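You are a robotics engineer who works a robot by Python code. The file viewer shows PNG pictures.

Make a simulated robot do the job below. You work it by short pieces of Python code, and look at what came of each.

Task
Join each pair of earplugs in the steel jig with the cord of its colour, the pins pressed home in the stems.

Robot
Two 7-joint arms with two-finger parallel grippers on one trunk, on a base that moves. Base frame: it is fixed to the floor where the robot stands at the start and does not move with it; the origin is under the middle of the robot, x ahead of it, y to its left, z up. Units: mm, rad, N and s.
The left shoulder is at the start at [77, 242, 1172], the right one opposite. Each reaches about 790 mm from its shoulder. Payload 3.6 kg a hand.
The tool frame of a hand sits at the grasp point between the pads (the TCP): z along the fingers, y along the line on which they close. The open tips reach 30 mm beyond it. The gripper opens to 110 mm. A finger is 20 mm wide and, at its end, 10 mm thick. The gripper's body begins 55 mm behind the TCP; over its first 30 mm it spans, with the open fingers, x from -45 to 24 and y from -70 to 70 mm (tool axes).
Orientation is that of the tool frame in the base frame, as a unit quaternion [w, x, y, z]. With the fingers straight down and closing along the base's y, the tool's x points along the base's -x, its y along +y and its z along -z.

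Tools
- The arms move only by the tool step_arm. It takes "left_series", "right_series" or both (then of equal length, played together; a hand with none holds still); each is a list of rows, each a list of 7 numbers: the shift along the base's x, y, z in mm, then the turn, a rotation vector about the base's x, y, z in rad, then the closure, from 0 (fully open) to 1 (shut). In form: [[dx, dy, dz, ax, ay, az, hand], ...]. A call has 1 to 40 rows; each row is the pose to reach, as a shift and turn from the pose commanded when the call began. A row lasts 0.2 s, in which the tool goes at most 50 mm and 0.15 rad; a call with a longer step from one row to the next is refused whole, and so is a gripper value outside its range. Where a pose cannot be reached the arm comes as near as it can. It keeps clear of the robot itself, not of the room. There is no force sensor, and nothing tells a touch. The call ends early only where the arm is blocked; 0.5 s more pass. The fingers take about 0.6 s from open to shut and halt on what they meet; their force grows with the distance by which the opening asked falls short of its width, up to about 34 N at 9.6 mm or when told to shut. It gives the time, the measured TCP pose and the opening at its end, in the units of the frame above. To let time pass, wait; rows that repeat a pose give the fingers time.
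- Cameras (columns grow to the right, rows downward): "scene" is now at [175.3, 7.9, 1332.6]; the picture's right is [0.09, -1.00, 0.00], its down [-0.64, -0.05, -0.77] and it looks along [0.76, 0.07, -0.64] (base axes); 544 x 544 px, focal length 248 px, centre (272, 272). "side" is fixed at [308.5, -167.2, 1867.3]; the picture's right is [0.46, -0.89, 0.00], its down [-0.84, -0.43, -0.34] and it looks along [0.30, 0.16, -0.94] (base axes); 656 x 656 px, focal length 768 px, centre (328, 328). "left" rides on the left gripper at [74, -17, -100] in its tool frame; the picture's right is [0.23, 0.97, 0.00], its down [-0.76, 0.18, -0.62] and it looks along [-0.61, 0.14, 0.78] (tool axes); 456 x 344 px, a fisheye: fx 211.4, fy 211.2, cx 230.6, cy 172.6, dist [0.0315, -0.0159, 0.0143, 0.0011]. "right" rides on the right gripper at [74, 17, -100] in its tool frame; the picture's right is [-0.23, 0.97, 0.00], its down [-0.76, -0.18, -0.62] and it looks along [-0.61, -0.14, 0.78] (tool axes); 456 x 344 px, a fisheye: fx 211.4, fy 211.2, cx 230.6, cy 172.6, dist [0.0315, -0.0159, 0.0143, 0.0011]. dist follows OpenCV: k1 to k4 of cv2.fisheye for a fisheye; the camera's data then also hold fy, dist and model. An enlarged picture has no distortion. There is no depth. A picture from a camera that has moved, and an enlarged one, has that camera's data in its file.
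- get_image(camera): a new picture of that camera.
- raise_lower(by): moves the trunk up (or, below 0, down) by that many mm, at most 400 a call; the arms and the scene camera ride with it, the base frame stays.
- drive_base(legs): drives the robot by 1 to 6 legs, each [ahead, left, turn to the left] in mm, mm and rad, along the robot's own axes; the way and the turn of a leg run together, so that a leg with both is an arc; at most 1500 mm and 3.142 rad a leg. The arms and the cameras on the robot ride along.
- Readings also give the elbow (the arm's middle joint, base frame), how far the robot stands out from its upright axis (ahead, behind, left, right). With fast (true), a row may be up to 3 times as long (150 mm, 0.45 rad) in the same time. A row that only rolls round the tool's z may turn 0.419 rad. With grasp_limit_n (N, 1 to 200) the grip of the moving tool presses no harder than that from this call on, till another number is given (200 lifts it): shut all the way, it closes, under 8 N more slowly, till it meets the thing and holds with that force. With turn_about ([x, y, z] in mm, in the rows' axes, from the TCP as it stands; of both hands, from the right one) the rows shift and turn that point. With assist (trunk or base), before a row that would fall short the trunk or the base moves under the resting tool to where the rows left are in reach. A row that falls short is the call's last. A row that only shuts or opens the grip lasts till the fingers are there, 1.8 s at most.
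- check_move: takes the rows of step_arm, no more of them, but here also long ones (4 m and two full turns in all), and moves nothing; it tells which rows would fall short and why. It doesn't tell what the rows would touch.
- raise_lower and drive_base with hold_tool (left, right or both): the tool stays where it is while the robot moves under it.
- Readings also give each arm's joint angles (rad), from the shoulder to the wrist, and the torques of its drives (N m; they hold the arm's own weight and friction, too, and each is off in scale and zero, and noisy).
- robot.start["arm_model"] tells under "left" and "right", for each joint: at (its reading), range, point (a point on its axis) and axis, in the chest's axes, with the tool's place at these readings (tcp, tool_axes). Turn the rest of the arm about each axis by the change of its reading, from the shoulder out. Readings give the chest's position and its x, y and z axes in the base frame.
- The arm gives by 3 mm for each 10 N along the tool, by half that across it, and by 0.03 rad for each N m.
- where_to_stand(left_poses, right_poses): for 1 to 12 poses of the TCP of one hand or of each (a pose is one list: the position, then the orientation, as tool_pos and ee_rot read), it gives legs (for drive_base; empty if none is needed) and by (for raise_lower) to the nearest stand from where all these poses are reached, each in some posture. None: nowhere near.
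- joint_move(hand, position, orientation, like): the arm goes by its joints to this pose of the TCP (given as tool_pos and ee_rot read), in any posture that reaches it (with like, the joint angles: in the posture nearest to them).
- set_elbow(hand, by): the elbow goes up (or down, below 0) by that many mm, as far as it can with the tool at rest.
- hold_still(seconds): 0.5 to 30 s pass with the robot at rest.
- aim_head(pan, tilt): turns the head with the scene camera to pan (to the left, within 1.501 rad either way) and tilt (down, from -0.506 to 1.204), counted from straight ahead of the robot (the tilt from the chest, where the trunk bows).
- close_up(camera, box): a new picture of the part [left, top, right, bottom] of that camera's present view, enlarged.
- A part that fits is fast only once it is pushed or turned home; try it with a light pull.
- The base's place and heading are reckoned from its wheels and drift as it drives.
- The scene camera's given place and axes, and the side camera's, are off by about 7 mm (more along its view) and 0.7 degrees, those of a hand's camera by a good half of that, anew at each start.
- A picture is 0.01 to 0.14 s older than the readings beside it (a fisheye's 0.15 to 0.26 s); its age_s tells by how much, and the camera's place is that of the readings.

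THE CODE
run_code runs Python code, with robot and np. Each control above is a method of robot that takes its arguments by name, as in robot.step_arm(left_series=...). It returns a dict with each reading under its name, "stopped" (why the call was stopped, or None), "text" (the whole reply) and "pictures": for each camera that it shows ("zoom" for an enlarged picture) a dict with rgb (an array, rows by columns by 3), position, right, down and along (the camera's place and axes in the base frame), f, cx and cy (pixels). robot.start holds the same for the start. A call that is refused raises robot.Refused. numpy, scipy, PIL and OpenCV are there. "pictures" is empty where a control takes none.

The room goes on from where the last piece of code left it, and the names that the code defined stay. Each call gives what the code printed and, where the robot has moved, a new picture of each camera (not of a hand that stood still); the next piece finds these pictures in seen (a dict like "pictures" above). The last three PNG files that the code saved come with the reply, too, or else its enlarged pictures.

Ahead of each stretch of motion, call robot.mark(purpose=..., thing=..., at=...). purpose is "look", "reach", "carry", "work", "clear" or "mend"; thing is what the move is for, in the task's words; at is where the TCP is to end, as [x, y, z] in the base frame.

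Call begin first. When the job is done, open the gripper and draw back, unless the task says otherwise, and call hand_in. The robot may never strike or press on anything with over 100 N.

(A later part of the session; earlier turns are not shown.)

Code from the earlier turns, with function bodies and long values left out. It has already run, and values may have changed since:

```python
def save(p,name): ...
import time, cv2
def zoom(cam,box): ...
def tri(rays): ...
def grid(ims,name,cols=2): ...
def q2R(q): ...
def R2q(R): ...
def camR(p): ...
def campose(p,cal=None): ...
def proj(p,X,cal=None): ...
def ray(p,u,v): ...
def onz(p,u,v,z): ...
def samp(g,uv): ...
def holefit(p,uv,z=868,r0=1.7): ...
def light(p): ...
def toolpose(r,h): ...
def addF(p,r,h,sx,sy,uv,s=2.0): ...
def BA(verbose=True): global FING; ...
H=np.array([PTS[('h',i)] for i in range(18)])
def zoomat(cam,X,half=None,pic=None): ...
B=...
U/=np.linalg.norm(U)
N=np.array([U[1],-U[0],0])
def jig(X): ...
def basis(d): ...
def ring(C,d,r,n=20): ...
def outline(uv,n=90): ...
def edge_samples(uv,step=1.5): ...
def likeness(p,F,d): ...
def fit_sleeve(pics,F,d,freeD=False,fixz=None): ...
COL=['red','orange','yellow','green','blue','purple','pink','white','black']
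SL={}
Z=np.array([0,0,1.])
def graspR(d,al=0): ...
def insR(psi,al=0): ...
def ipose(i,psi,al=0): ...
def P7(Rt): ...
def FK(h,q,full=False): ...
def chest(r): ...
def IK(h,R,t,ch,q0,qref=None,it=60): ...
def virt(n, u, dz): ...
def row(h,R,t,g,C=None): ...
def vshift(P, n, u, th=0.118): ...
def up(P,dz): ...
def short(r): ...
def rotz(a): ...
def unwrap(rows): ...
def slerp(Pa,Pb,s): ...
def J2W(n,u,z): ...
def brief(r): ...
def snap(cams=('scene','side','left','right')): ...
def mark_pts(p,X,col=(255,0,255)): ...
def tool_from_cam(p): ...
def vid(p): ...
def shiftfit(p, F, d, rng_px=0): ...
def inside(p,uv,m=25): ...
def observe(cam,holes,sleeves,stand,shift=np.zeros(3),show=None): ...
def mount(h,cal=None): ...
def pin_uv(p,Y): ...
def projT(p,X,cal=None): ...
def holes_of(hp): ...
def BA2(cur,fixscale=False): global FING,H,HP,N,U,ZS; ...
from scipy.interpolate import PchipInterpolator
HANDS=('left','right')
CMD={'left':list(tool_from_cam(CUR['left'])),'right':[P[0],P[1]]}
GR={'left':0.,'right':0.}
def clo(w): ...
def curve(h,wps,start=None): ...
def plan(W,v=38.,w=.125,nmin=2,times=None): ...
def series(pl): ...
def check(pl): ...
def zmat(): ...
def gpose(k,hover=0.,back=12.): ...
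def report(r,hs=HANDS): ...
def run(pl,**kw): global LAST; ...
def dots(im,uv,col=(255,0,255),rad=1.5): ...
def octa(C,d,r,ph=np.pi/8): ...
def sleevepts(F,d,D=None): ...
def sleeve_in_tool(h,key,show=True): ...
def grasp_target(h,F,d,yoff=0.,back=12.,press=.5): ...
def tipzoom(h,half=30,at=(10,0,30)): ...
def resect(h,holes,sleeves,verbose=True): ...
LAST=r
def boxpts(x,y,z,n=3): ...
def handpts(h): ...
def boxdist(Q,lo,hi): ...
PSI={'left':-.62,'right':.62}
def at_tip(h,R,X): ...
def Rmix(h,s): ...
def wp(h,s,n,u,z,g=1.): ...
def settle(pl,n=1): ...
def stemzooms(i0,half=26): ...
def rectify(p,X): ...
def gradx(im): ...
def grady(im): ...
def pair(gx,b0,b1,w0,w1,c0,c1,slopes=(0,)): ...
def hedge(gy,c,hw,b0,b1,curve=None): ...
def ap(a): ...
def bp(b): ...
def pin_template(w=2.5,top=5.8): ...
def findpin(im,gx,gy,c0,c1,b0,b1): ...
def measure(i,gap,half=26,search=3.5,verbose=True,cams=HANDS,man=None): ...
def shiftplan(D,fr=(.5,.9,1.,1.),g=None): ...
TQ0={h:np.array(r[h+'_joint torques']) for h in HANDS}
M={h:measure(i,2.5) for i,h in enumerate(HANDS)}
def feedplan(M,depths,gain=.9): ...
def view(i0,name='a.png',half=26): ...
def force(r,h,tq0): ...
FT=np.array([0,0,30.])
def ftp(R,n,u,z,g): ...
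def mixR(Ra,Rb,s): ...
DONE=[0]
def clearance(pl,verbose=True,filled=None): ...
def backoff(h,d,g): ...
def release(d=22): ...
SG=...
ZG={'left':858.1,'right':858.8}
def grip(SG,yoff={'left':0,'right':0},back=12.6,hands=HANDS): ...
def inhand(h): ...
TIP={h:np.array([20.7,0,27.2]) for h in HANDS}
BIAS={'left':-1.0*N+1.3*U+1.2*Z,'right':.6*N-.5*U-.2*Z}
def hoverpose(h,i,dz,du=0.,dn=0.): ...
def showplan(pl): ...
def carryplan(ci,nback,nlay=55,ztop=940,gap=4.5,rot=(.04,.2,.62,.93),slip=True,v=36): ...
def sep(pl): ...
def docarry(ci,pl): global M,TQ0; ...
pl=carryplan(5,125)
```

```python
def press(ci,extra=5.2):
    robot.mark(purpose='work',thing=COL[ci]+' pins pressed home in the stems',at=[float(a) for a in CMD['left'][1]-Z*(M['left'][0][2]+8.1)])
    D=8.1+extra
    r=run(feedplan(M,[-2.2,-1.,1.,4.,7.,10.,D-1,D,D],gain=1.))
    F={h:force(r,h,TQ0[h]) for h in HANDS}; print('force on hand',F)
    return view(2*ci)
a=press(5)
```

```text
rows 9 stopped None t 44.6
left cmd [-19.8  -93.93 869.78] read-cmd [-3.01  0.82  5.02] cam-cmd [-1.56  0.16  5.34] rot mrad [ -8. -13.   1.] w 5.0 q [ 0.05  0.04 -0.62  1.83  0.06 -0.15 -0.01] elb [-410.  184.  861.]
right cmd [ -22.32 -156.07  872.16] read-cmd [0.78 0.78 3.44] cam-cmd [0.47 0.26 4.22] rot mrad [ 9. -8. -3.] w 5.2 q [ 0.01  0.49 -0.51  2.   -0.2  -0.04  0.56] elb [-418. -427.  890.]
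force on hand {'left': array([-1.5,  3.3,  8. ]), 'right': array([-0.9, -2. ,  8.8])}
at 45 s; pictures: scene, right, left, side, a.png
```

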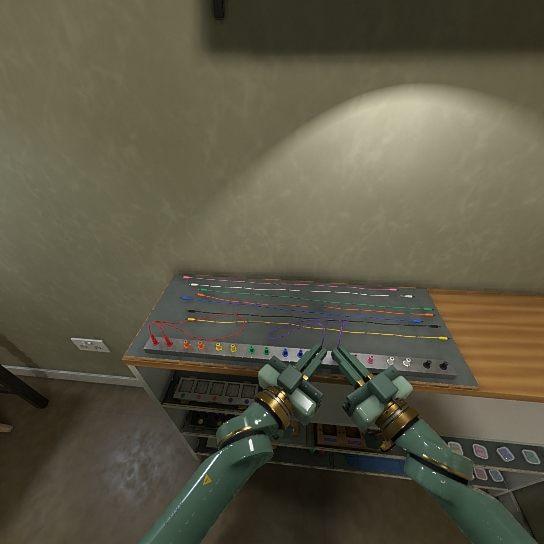

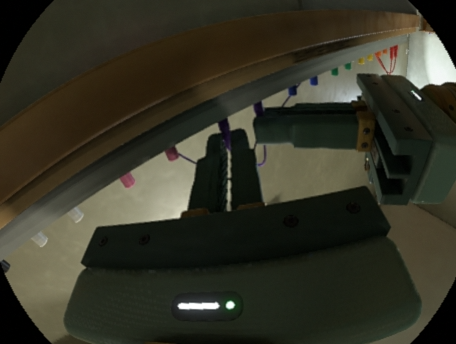

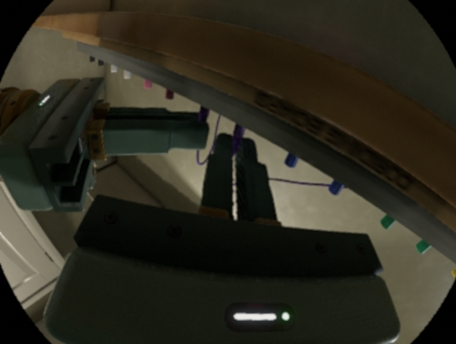

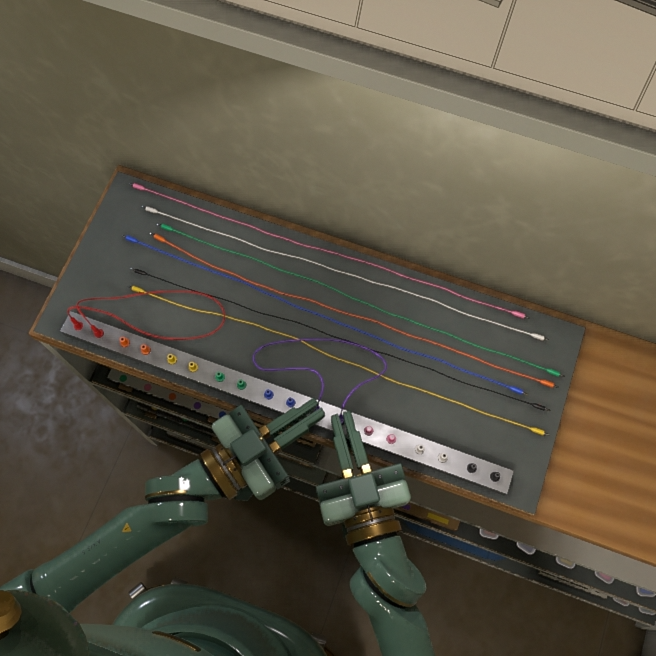

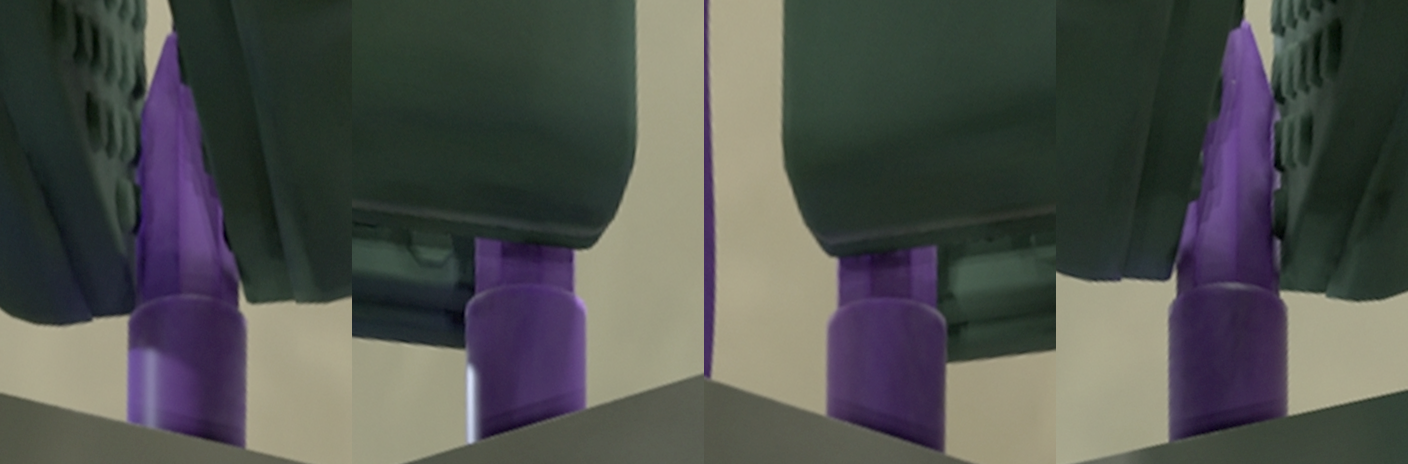

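```python
def tug(ci,d=5.4):
    robot.mark(purpose='work',thing='light pull on the '+COL[ci]+' pins',at=[float(a) for a in CMD['left'][1]+Z*d])
    r=run(shiftplan({h:Z*d for h in HANDS},(.5,.9,1)))
    print('force on hand',[force(r,h,TQ0[h]) for h in HANDS])
    return view(2*ci)
b=tug(5); DONE.append(5)
ZS_=[zoomat('side',J2W(70,170,840),half=60),zoomat('scene',J2W(70,170,840),half=40)]
grid([p['rgb'] for p in ZS_],'b.png')
```

```text
rows 3 stopped None t 45.9
left cmd [-19.8  -93.93 875.18] read-cmd [-2.79  0.9   0.12] cam-cmd [-2.86  0.44 -0.15] rot mrad [-1.  1. -1.] w 5.0 q [ 0.05  0.04 -0.62  1.84  0.07 -0.19 -0.01] elb [-412.  183.  857.]
right cmd [ -22.32 -156.07  877.56] read-cmd [ 1.07  0.64 -1.46] cam-cmd [ 0.53 -1.26 -0.81] rot mrad [-1.  7. -0.] w 5.2 q [ 0.02  0.51 -0.52  2.01 -0.19 -0.07  0.58] elb [-415. -433.  890.]
force on hand [array([-1.3, -1.3, -0.9]), array([-0.9,  1.2, -2.3])]
at 46 s; pictures: scene, right, left, side, a.png, b.png
```

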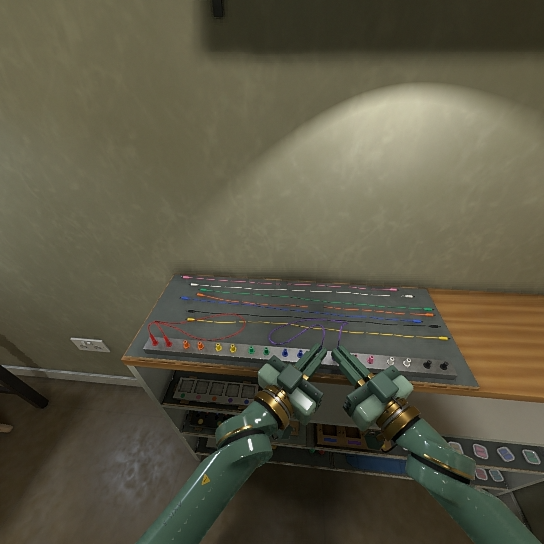

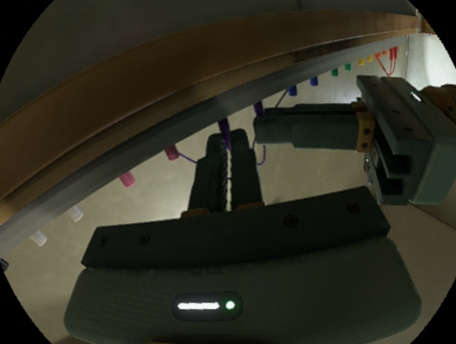

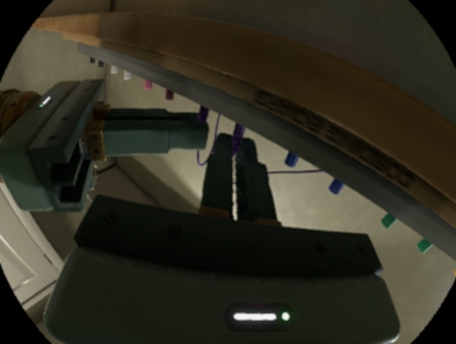

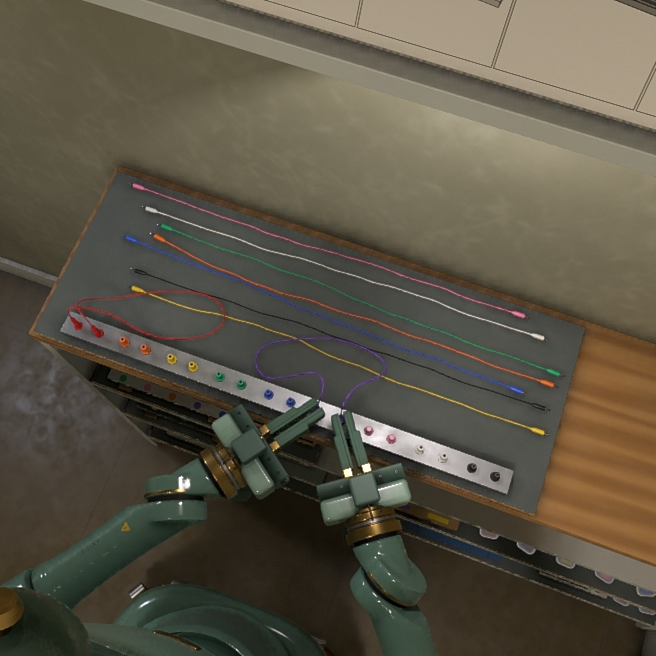

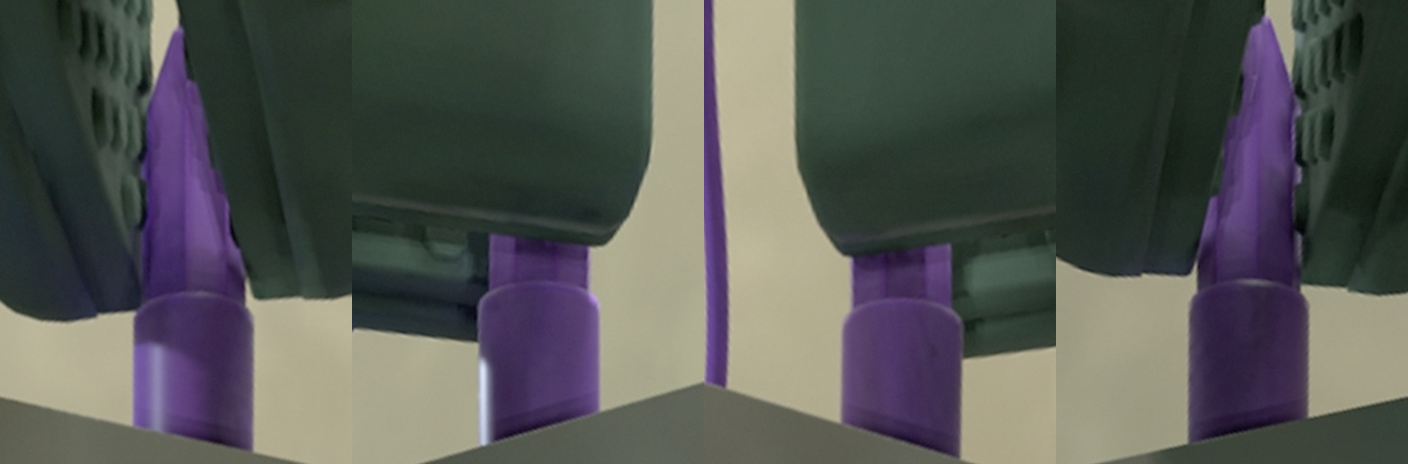

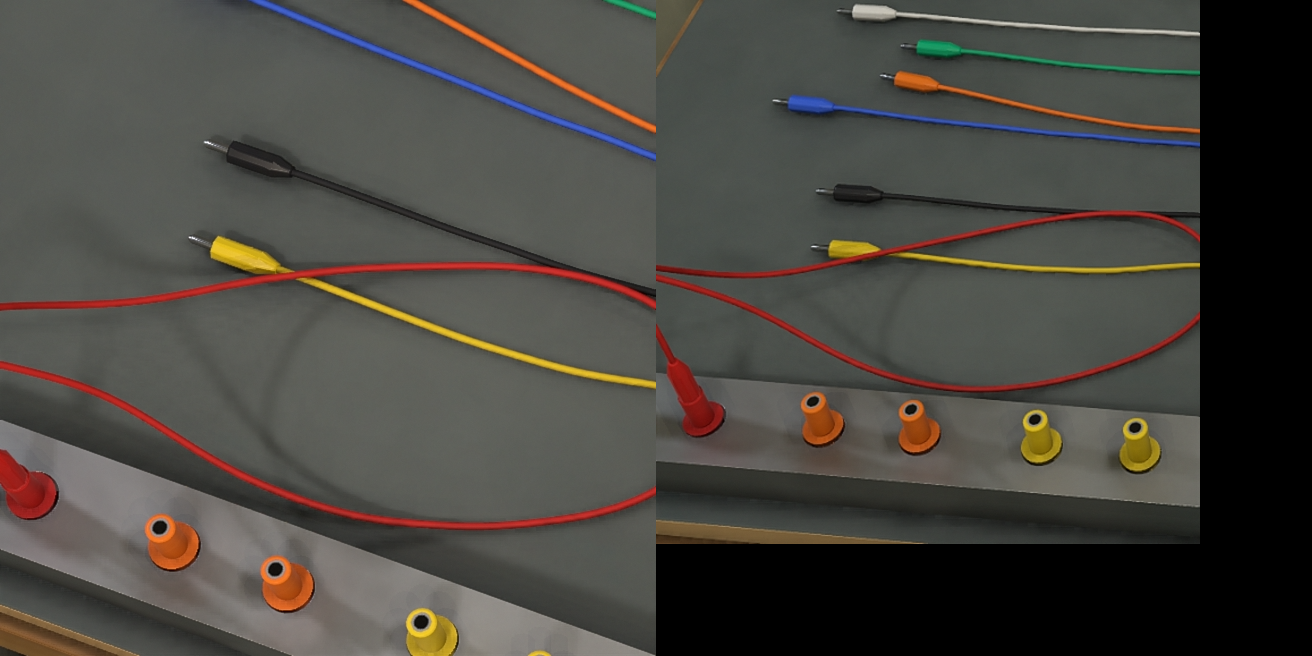

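```python
def strand3d(pa,A_,pb,B_):
    B_=np.array(B_,float); s=np.linspace(0,len(B_)-1,400); Bd=PchipInterpolator(np.arange(len(B_)),B_)(s); out=[]
    for a in A_:
        c=[tri([ray(pa,*a),ray(pb,*b)]) for b in Bd]; c=[x for x in c if 822<x[0][2]<950]; x=min(c,key=lambda x:x[1][0]); out.append(np.r_[jig(x[0]),x[1][0]])
    return np.array(out)
print(strand3d(ZS_[0],[(60,306),(120,302),(180,294),(240,282),(300,273),(360,268),(420,266),(480,266),(540,270)],ZS_[1],[(0,269),(50,273),(100,275),(150,269),(200,258),(250,247),(300,237),(350,227),(400,218),(450,213),(500,218),(544,240)]))
print(jig(SL[('yellow','left')][0]),jig(onz(ZS_[0],214,246,833)),jig(onz(ZS_[0],231,152,833)),jig(onz(ZS_[0],293,173,833)))
```

```text
[[ 44.88 228.21 863.97   0.05]
 [ 54.16 218.68 853.3    0.09]
 [ 63.44 207.83 846.64   0.01]
 [ 73.6  196.7  840.96   0.1 ]
 [ 82.73 184.76 836.43   0.03]
 [ 90.42 171.63 833.44   0.03]
 [ 96.84 157.46 832.18   0.1 ]
 [102.31 142.3  832.3    0.06]
 [106.72 126.97 832.42   0.05]]
[ 83.25 211.35 833.  ] [ 82.92 210.78 833.  ] [109.29 218.13 833.  ] [109.44 199.97 833.  ]
at 46 s; pictures: none, as the robot has not moved
```

```python
SL[('black','left')]=(onz(ZS_[0],231,152,ZS),U.copy())
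def reachplan(G,ztop={'left':935,'right':925},gw={'left':10,'right':10},rot=(.25,.72,.97),nf=(.15,.75,1.),uf=(.18,.62,.95)):
    W={}
    for h in G:
        R0=CMD[h][0]; n0,u0,z0=jig(CMD[h][1]+R0@FT); Rg,tg=G[h]; n1,u1,z1=jig(tg+Rg@FT); g=clo(gw[h]); s=1 if h=='left' else -1
        zz=(ztop[h]-12,ztop[h],z1+32)
        W[h]=[ftp(mixR(R0,Rg,rot[i]),n0+(n1-n0)*nf[i]-(12 if i==0 else 0),u0+(u1-u0)*uf[i]+(s*12 if i==0 else 0),zz[i],g) for i in range(3)]+[(Rg,tg,g)]
    return settle(plan(W,v=36,w=.125,times=[1,1,1,3]))
def hov(k,dz=22,back=12.6):
    R,t=gpose(k,dz,back); return R,t-BIAS[k[1]]
def doreach(c,G,**kw):
    global SG
    pl=reachplan(G,**kw); clearance(pl); t=check(pl); print(t)
    if not t.startswith('every'): return
    robot.mark(purpose='reach',thing=c+' cord, both ends',at=[float(a) for a in gpose((c,'left'))[1]])
    r=run(pl)
    SG={h:sleeve_in_tool(h,(c,h)) for h in G}
    grid([SG[h][2] for h in G],'a.png')
r=release()
doreach('yellow',{'left':hov(('yellow','left'),17,-4.5),'right':hov(('yellow','right'))},gw={'left':12,'right':10})
```

```text
rows 3 stopped None t 47.2
left cmd [-37.71 -81.14 875.18] read-cmd [-1.88  3.63  1.32] cam-cmd [-0.69  2.31  1.68] rot mrad [-1.  5. -2.] w 9.9 q [-0.01  0.09 -0.62  1.92  0.07 -0.19 -0.  ] elb [-428.  197.  860.]
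right cmd [ -40.22 -168.85  877.56] read-cmd [2.01 0.34 0.54] cam-cmd [-0.2  -0.67 -0.28] rot mrad [-1. -3. -3.] w 10.1 q [-0.06  0.53 -0.48  2.06 -0.2  -0.03  0.56] elb [-432. -445.  897.]
(table plugs arcs wall) {'l-fing': '15@19 7@0 11@0 176', 'l-body': '30@0 38@0 0@18 130', 'l-wrist': '80@0 104@0 65@19 142', 'l-cam': '68@0 88@6 33@19 189', 'r-fing': '22@19 8@0 14@0 178', 'r-body': '32@0 41@0 97@0 132', 'r-wrist': '83@0 106@1 167@0 144', 'r-cam': '71@2 84@6 134@0 191'}
hand gap 66 0
every row is in reach
rows 21 stopped None t 51.6
left cmd [ 84.26 214.55 875.8 ] read-cmd [-1.89  2.    1.2 ] cam-cmd [-1.85  0.62  1.13] rot mrad [-7. -3.  4.] w 11.1 q [ 1.16  0.64 -0.98  1.4   1.8  -2.09 -0.26] elb [-170.  357. 1042.]
right cmd [  82.31 -391.61  882.2 ] read-cmd [ 1.54 -0.47 -1.4 ] cam-cmd [ 0.4  -0.86 -0.21] rot mrad [ 0.  2. -2.] w 10.1 q [ 1.52  0.85 -1.57  1.36  1.97 -1.67 -0.54] elb [-178. -509. 1128.]
('yellow', 'left') map [ 83.25 211.35 833.  ] seen [ 82.06 210.24 833.  ] in tool [-4.63 -0.44 43.96] [ 0.98 -0.2  -0.01] 0.31
('yellow', 'right') map [  82.91 -404.71  833.  ] seen [  83.59 -404.13  833.  ] in tool [11.68 -1.   48.99] [ 1.   -0.01 -0.  ] 0.7
at 52 s; pictures: scene, right, left, side, a.png
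```

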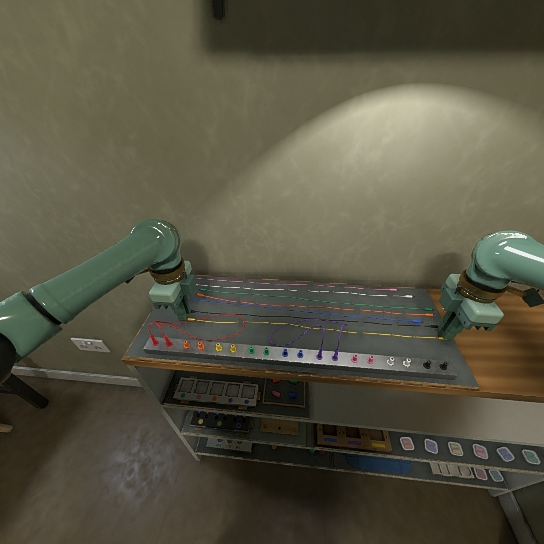

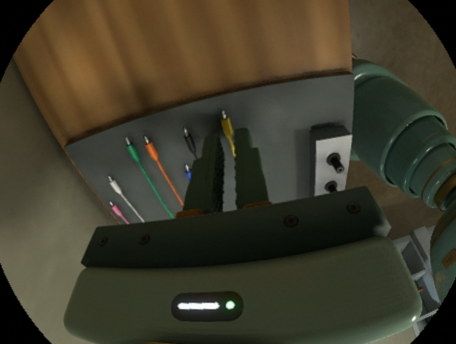

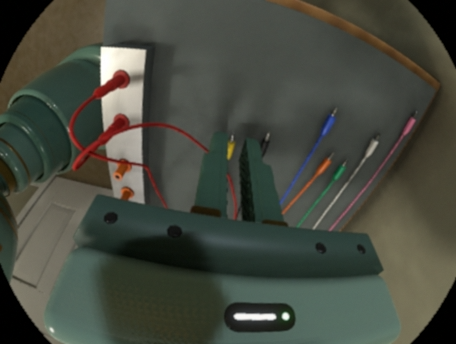

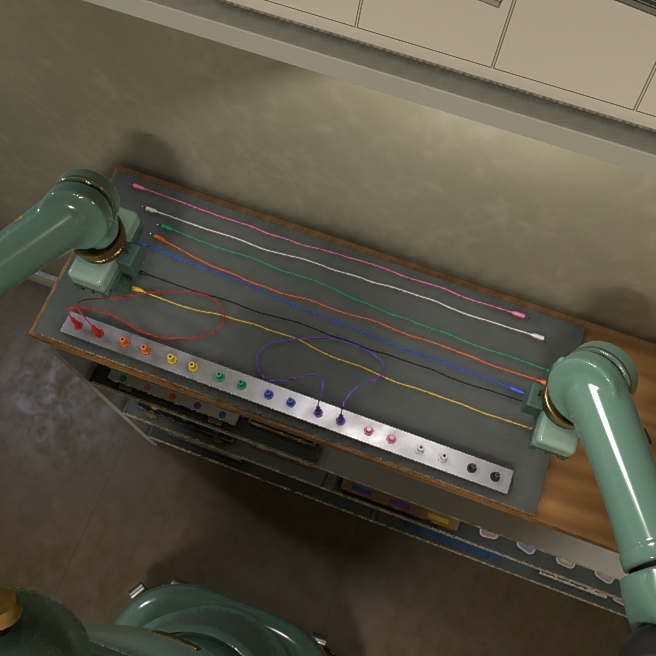

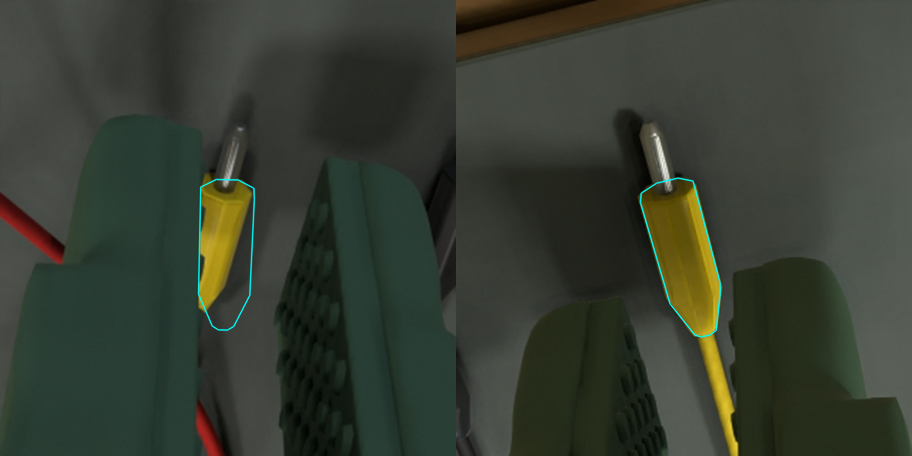

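```python
SG['left']=(SG['left'][0],SL[('yellow','left')][1],None)
pl={}
for h in HANDS:
    R,t=grasp_target(h,SG[h][0],SG[h][1],0,12.6); t[2]=ZG[h]; dz=CMD[h][1][2]-t[2]; x=R[:,0]
    if h=='left': pl[h]=[(R,t+Z*a+x*b,GR[h]) for a,b in((11,17),(4,16),(2,11),(1.6,4),(.6,0),(0,0))]+[(R,t,1.)]
    else: pl[h]=[(R,t+Z*dz*f,GR[h]) for f in(.8,.55,.3,.14,.04,0)]+[(R,t,1.)]
r=run(pl,grasp_limit_n=30)
grid([inhand(h) for h in HANDS]+[zoomat('scene',J2W(70,190,840),half=25)['rgb'][:456,:456]],'a.png',3)
```

```text
rows 7 stopped None t 53.5
left cmd [ 83.84 197.21 858.1 ] read-cmd [-1.78  0.64  1.  ] cam-cmd [-0.77  0.07  1.88] rot mrad [ 2. -1. -0.] w 5.0 q [ 1.13  0.58 -0.97  1.38  1.75 -2.09 -0.26] elb [-168.  342. 1030.]
right cmd [  83.14 -390.69  858.8 ] read-cmd [ 0.66 -0.99  2.3 ] cam-cmd [ 0.95 -0.59  1.53] rot mrad [ 2. -2. -1.] w 5.0 q [ 1.48  0.83 -1.57  1.34  1.93 -1.62 -0.58] elb [-175. -504. 1116.]
at 54 s; pictures: scene, right, left, side, a.png
```

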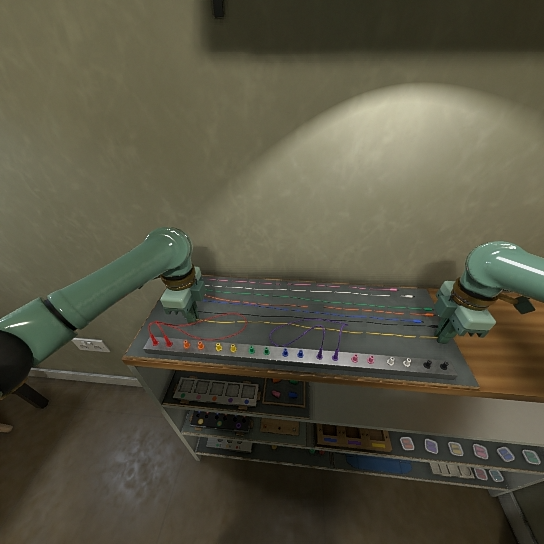

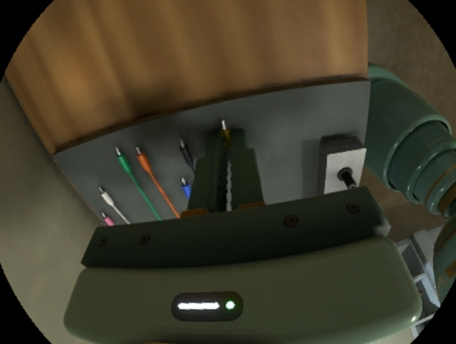

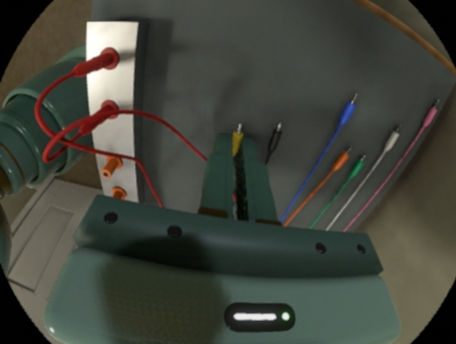

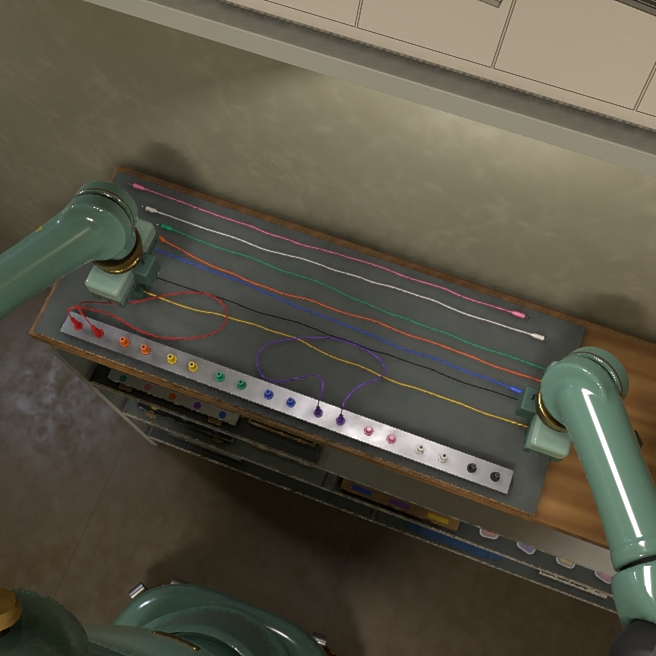

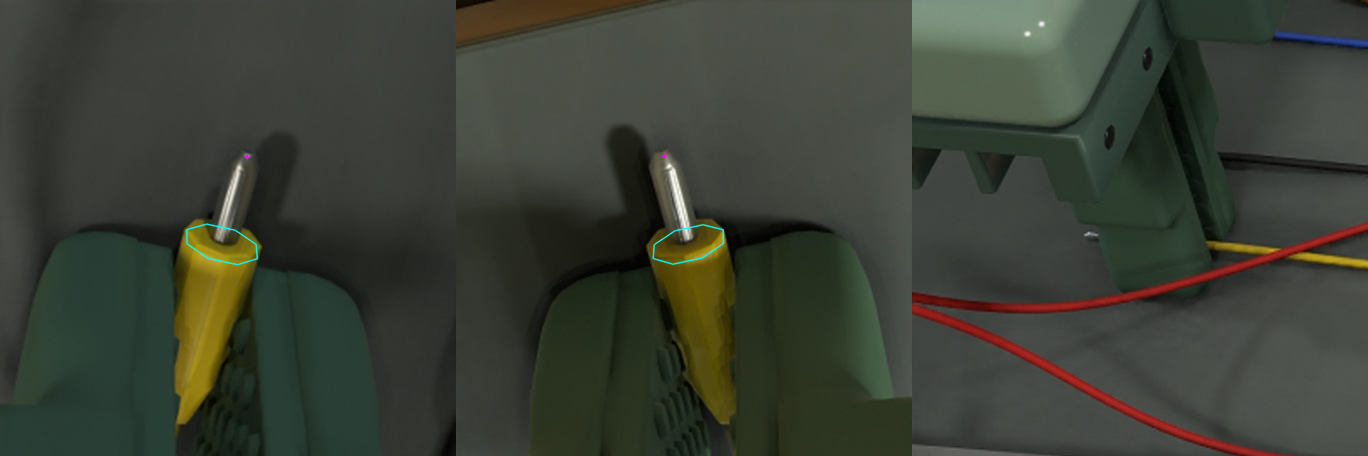

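```python
pl=carryplan(2,165,nlay=72,ztop=950); print(len(pl['left'])); clearance(pl); showplan(pl); print(check(pl))
```

```text
26
(table plugs arcs wall) {'l-fing': '1@0 13@24 25@18 97', 'l-body': '32@24 23@24 0@0 51', 'l-wrist': '67@24 85@19 49@17 63', 'l-cam': '35@18 43@17 11@15 109', 'r-fing': '2@0 15@24 28@13 97', 'r-body': '34@24 24@24 22@17 51', 'r-wrist': '69@24 86@19 47@17 63', 'r-cam': '35@18 43@17 22@16 109'}
hand gap 28 24
[ 84. 218. 834.] [  84. -411.  835.] ; [ 98. 216. 853.] [  98. -410.  854.] ; [164. 215. 871.] [ 164. -409.  871.] ; [140. 207. 930.] [ 140. -399.  930.] ; [ 95. 192. 950.] [  95. -336.  950.] ; [ 84. 180. 948.] [  84. -263.  948.] ; [ 80. 169. 947.] [  80. -181.  947.] ; [ 74. 159. 947.] [  74. -102.  947.] ; [ 57. 147. 939.] [ 57. -28. 939.] ; [ 30. 135. 916.] [ 30.  37. 916.] ; [  6. 115. 888.] [  4.  69. 889.] ; [  1. 107. 870.] [ -1.  75. 872.] ; [  1. 106. 866.] [ -1.  76. 868.] ; 
every row is in reach
at 54 s; pictures: scene, side
```

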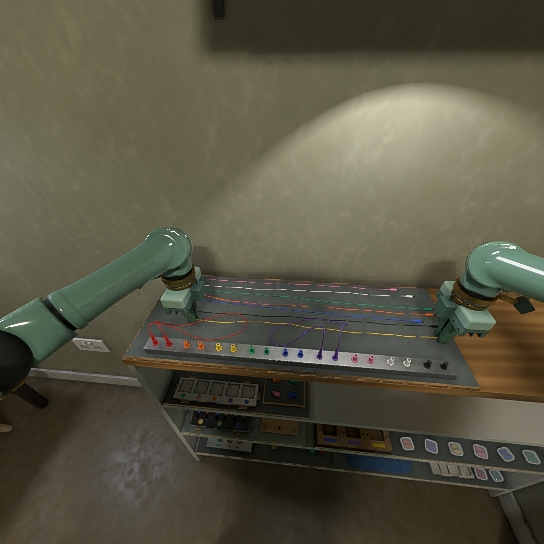

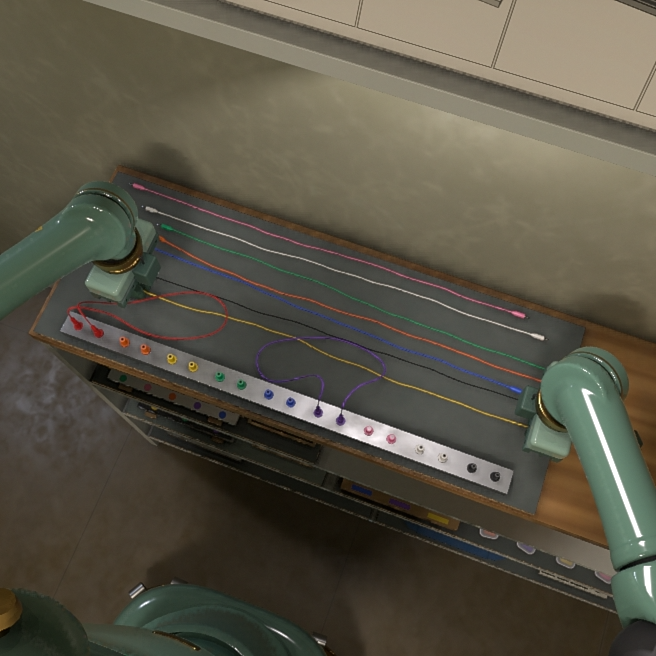

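```python
pl=carryplan(2,160,nlay=68,ztop=957); docarry(2,pl)
```

```text
(table plugs arcs wall) {'l-fing': '1@0 13@24 25@18 101', 'l-body': '32@24 23@24 0@0 55', 'l-wrist': '67@24 85@19 51@0 68', 'l-cam': '35@19 46@17 14@0 114', 'r-fing': '2@0 15@24 29@13 102', 'r-body': '34@24 24@24 24@18 55', 'r-wrist': '69@24 86@19 51@17 68', 'r-cam': '35@19 46@17 24@16 114'}
hand gap 28 24
slack [  0.5   2.    3.3   4.3   5.6  10.7  22.4  55.   96.8 135.4 176.9]
every row is in reach
rows 26 stopped None t 58.8
left cmd [-21.14 122.03 886.98] read-cmd [-2.07  1.83  1.52] cam-cmd [-1.43  1.49  1.5 ] rot mrad [3. 1. 4.] w 5.0 q [-0.14  0.36 -0.1   2.05  1.7  -0.45 -1.14] elb [-462.  298.  885.]
right cmd [-22.74  60.22 888.38] read-cmd [0.25 1.01 0.12] cam-cmd [ 1.14 -0.19 -0.32] rot mrad [ 2. -0.  2.] w 5.0 q [ 0.37  0.1  -1.04  1.72 -0.87 -0.55  1.35] elb [-322. -299.  868.]
  4 left stem c 0.34 w 7.37 top -0.22 | pin c -0.00 tip 4.32 slope 0.04 score 2.63
  4 right stem c 0.48 w 7.49 top -0.41 | pin c -0.65 tip 3.65 slope 0.00 score 1.95
hole 4 pin minus hole: N -0.82 U 0.79 z 4.24 [4.31 4.18] lean N -0.03 U -0.03
  5 left stem c 0.30 w 7.45 top -0.24 | pin c 0.88 tip 3.43 slope -0.02 score 2.80
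  5 right stem c 0.60 w 7.37 top -0.51 | pin c 0.06 tip 3.16 slope 0.00 score 2.15
hole 5 pin minus hole: N -1.04 U 0.07 z 3.53 [3.55 3.52] lean N 0.02 U 0.01
at 59 s; pictures: scene, right, left, side, a.png, b.png
```

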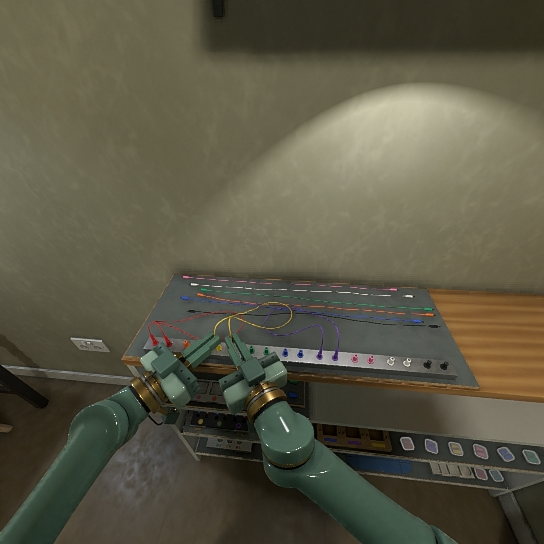

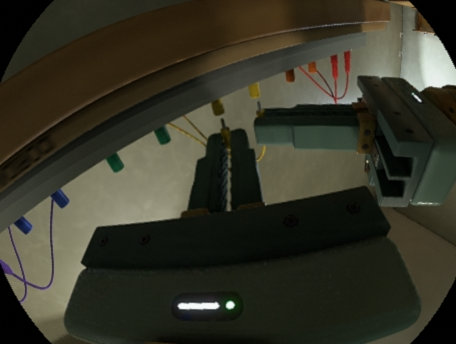

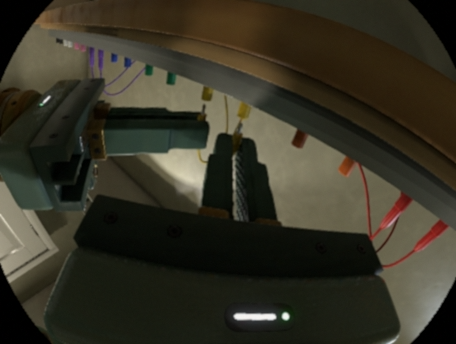

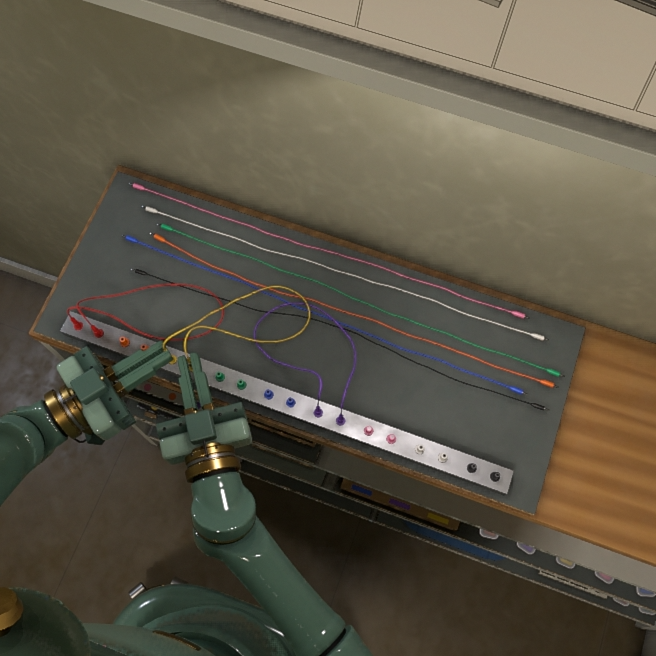

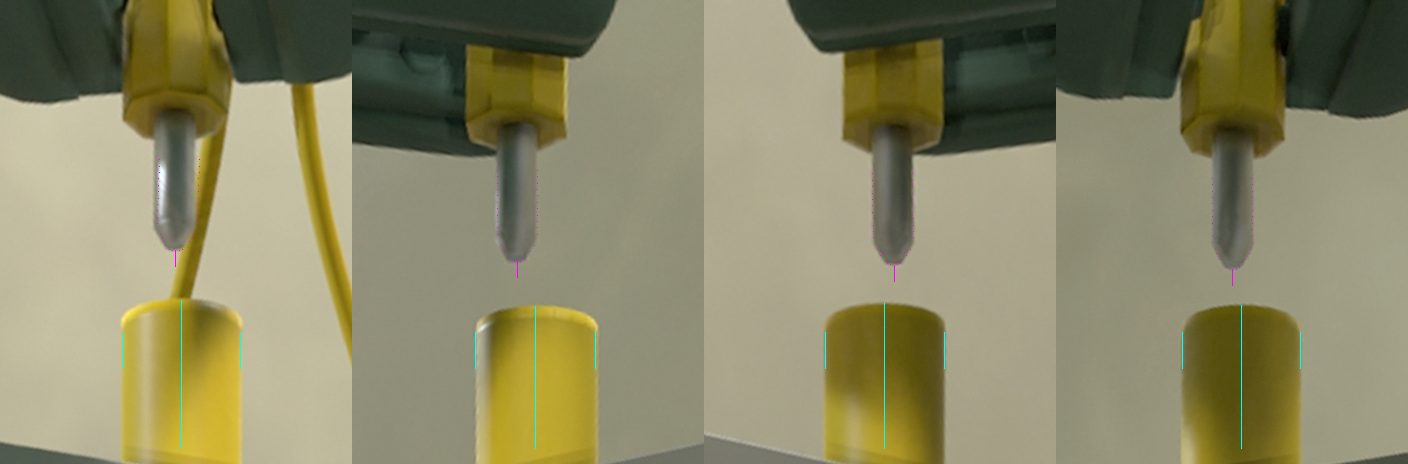

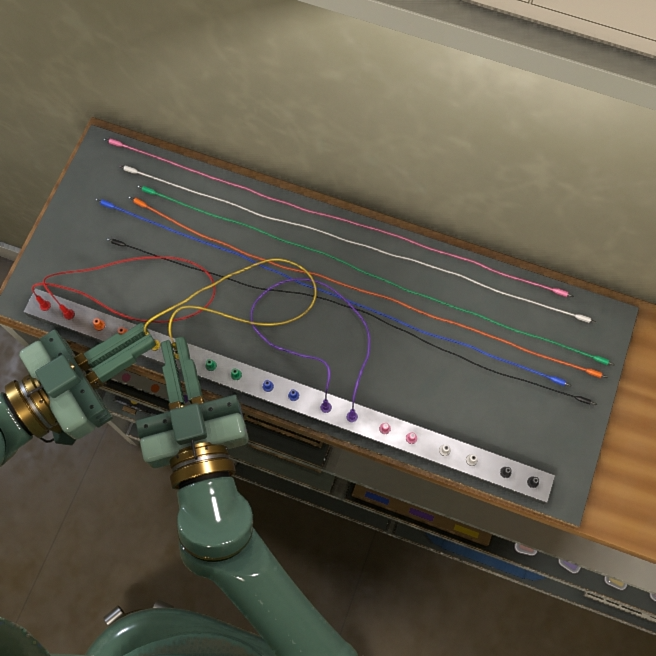

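```python
a=press(2,6.)
F=[force(LAST,h,TQ0[h])[2] for h in HANDS]
if max(F)<15:
    b=tug(2,6.); grid(a+b,'a.png',4); DONE.append(2)
save(zoomat('side',J2W(110,-10,835),half=110),'b.png')
```

```text
rows 9 stopped None t 60.7
left cmd [-20.32 121.24 868.63] read-cmd [-2.3   0.83  5.67] cam-cmd [-1.43 -0.13  6.59] rot mrad [ -2. -16.   4.] w 5.0 q [-0.14  0.3  -0.09  1.98  1.82 -0.49 -1.29] elb [-458.  279.  878.]
right cmd [-21.7   60.15 870.75] read-cmd [-0.12  1.61  4.55] cam-cmd [0.34 0.63 4.86] rot mrad [ 13. -10.   2.] w 5.0 q [ 0.34  0.08 -1.01  1.66 -1.02 -0.48  1.44] elb [-329. -291.  866.]
force on hand {'left': array([-1.9,  3.7, 12.4]), 'right': array([ 1.6,  1.3, 10.7])}
rows 3 stopped None t 61.9
left cmd [-20.32 121.24 874.63] read-cmd [-2.18  1.02  0.17] cam-cmd [-1.    0.56  0.89] rot mrad [ 3. -1.  3.] w 5.0 q [-0.14  0.33 -0.1   2.    1.78 -0.47 -1.24] elb [-460.  289.  881.]
right cmd [-21.7   60.15 876.75] read-cmd [-0.33  0.73  0.35] cam-cmd [ 0.29 -0.81 -1.45] rot mrad [2. 3. 1.] w 5.0 q [ 0.35  0.09 -1.02  1.68 -0.95 -0.51  1.39] elb [-325. -296.  866.]
force on hand [array([-3.1,  1.1,  2.3]), array([-1.2,  1.9, -1.8])]
at 62 s; pictures: scene, right, left, side, a.png, b.png
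```

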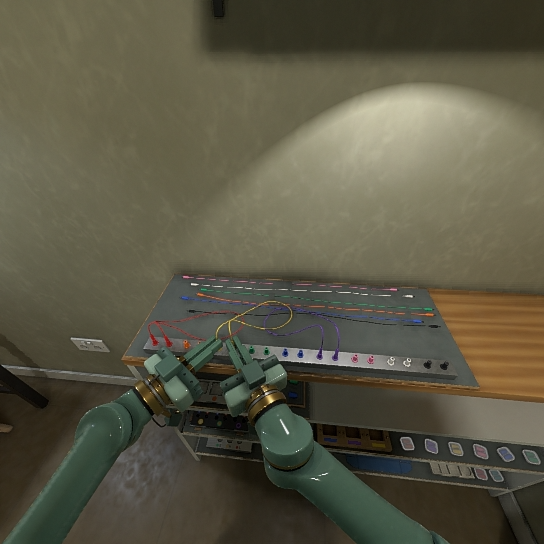

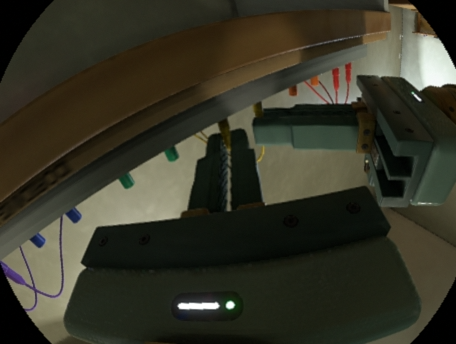

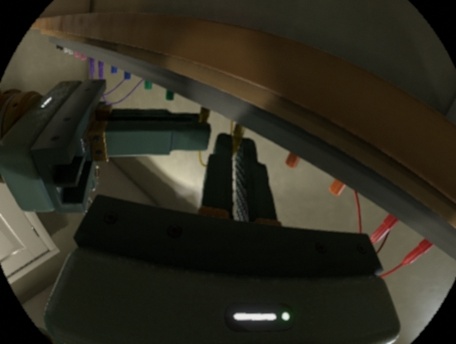

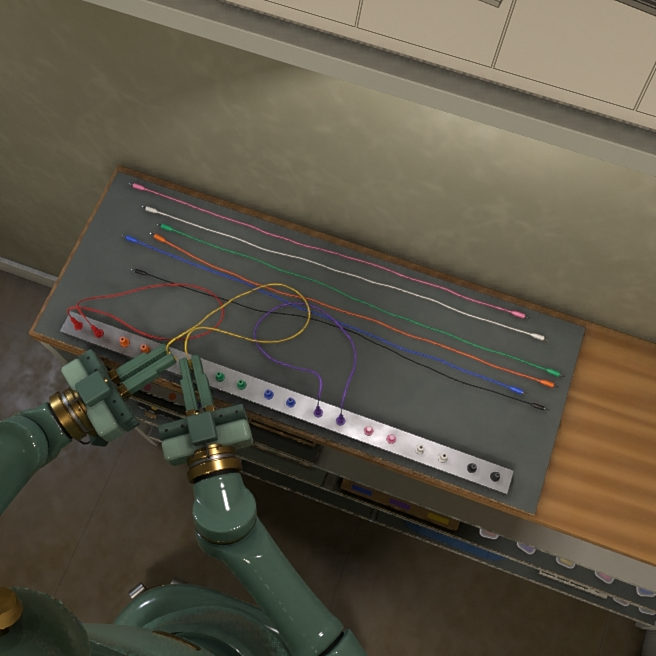

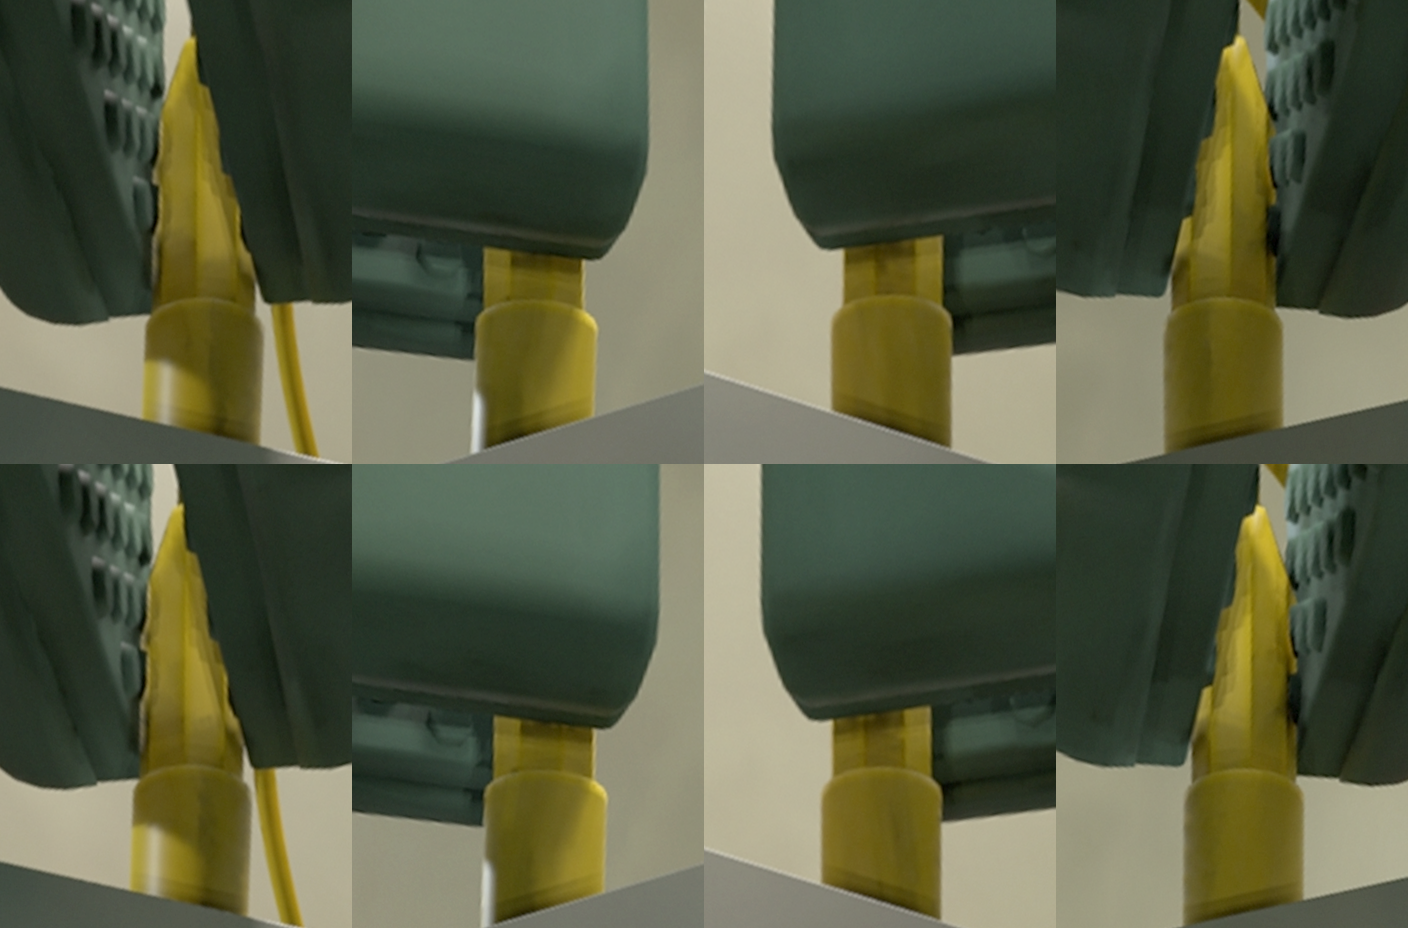

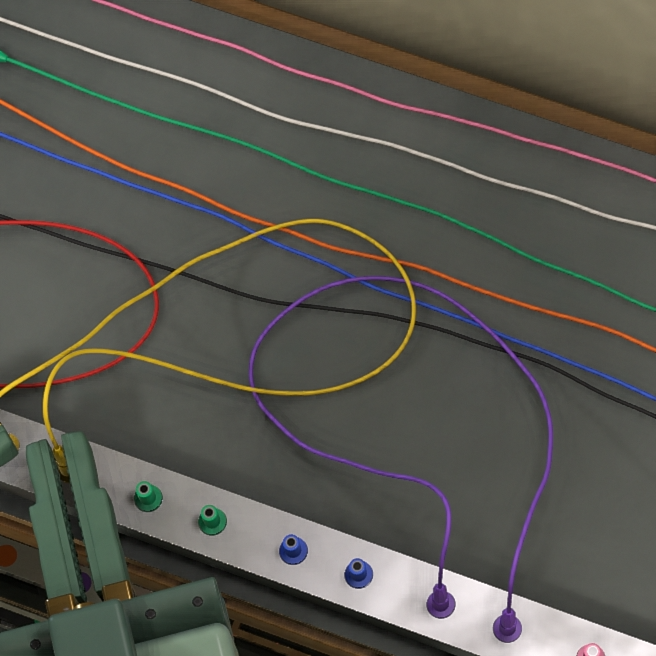

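```python
F=onz(B[3],537,261,ZS); d=F-onz(B[3],460,235,ZS); d/=np.linalg.norm(d); SL[('black','right')]=(F,d); print(jig(F),d@N)
r=release()
doreach('black',{h:hov(('black',h)) for h in HANDS},ztop={'left':945,'right':945},nf=(.15,.85,1.))
```

```text
[ 115.19 -398.25  833.  ] 0.00941121889181656
rows 3 stopped None t 63.6
left cmd [-38.22 134.02 874.63] read-cmd [-3.01  2.55  0.87] cam-cmd [-0.5   0.96  0.43] rot mrad [-0.  0.  1.] w 10.3 q [-0.21  0.33 -0.04  2.03  1.87 -0.51 -1.3 ] elb [-480.  290.  887.]
right cmd [-39.61  47.37 876.75] read-cmd [ 0.59  1.93 -0.65] cam-cmd [-0.47  0.84 -0.61] rot mrad [1. 3. 3.] w 10.1 q [ 0.31  0.14 -1.04  1.76 -0.95 -0.53  1.39] elb [-342. -311.  863.]
(table plugs arcs wall) {'l-fing': '20@18 9@0 10@0 150', 'l-body': '32@0 38@0 5@18 104', 'l-wrist': '81@0 104@0 73@18 116', 'l-cam': '68@1 90@5 43@18 163', 'r-fing': '22@18 10@0 0@6 146', 'r-body': '34@0 40@0 24@3 100', 'r-wrist': '83@0 106@0 89@3 112', 'r-cam': '70@1 87@5 72@5 158'}
hand gap 66 0
every row is in reach
rows 20 stopped None t 68.4
left cmd [110.29 204.23 880.8 ] read-cmd [ 0.2  -0.19  1.9 ] cam-cmd [0.76 0.16 2.63] rot mrad [-1. -2.  1.] w 10.3 q [ 1.22  0.55 -0.99  1.25  1.78 -2.09 -0.32] elb [-154.  330. 1051.]
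right cmd [ 114.47 -385.15  882.2 ] read-cmd [-1.06  0.23 -0.8 ] cam-cmd [-0.9  -0.42 -0.09] rot mrad [ 0.  1. -2.] w 10.1 q [ 1.49  0.74 -1.48  1.18  1.96 -1.72 -0.61] elb [-158. -485. 1118.]
('black', 'left') map [109.29 218.13 833.  ] seen [109.89 216.19 833.  ] in tool [11.88 -1.22 50.41] [ 1.   -0.02 -0.  ] 0.44
('black', 'right') map [ 115.19 -398.25  833.  ] seen [ 115.9  -394.61  833.  ] in tool [ 9.07 -2.34 49.1 ] [ 1. -0. -0.] 0.33
at 68 s; pictures: scene, right, left, side, a.png
```

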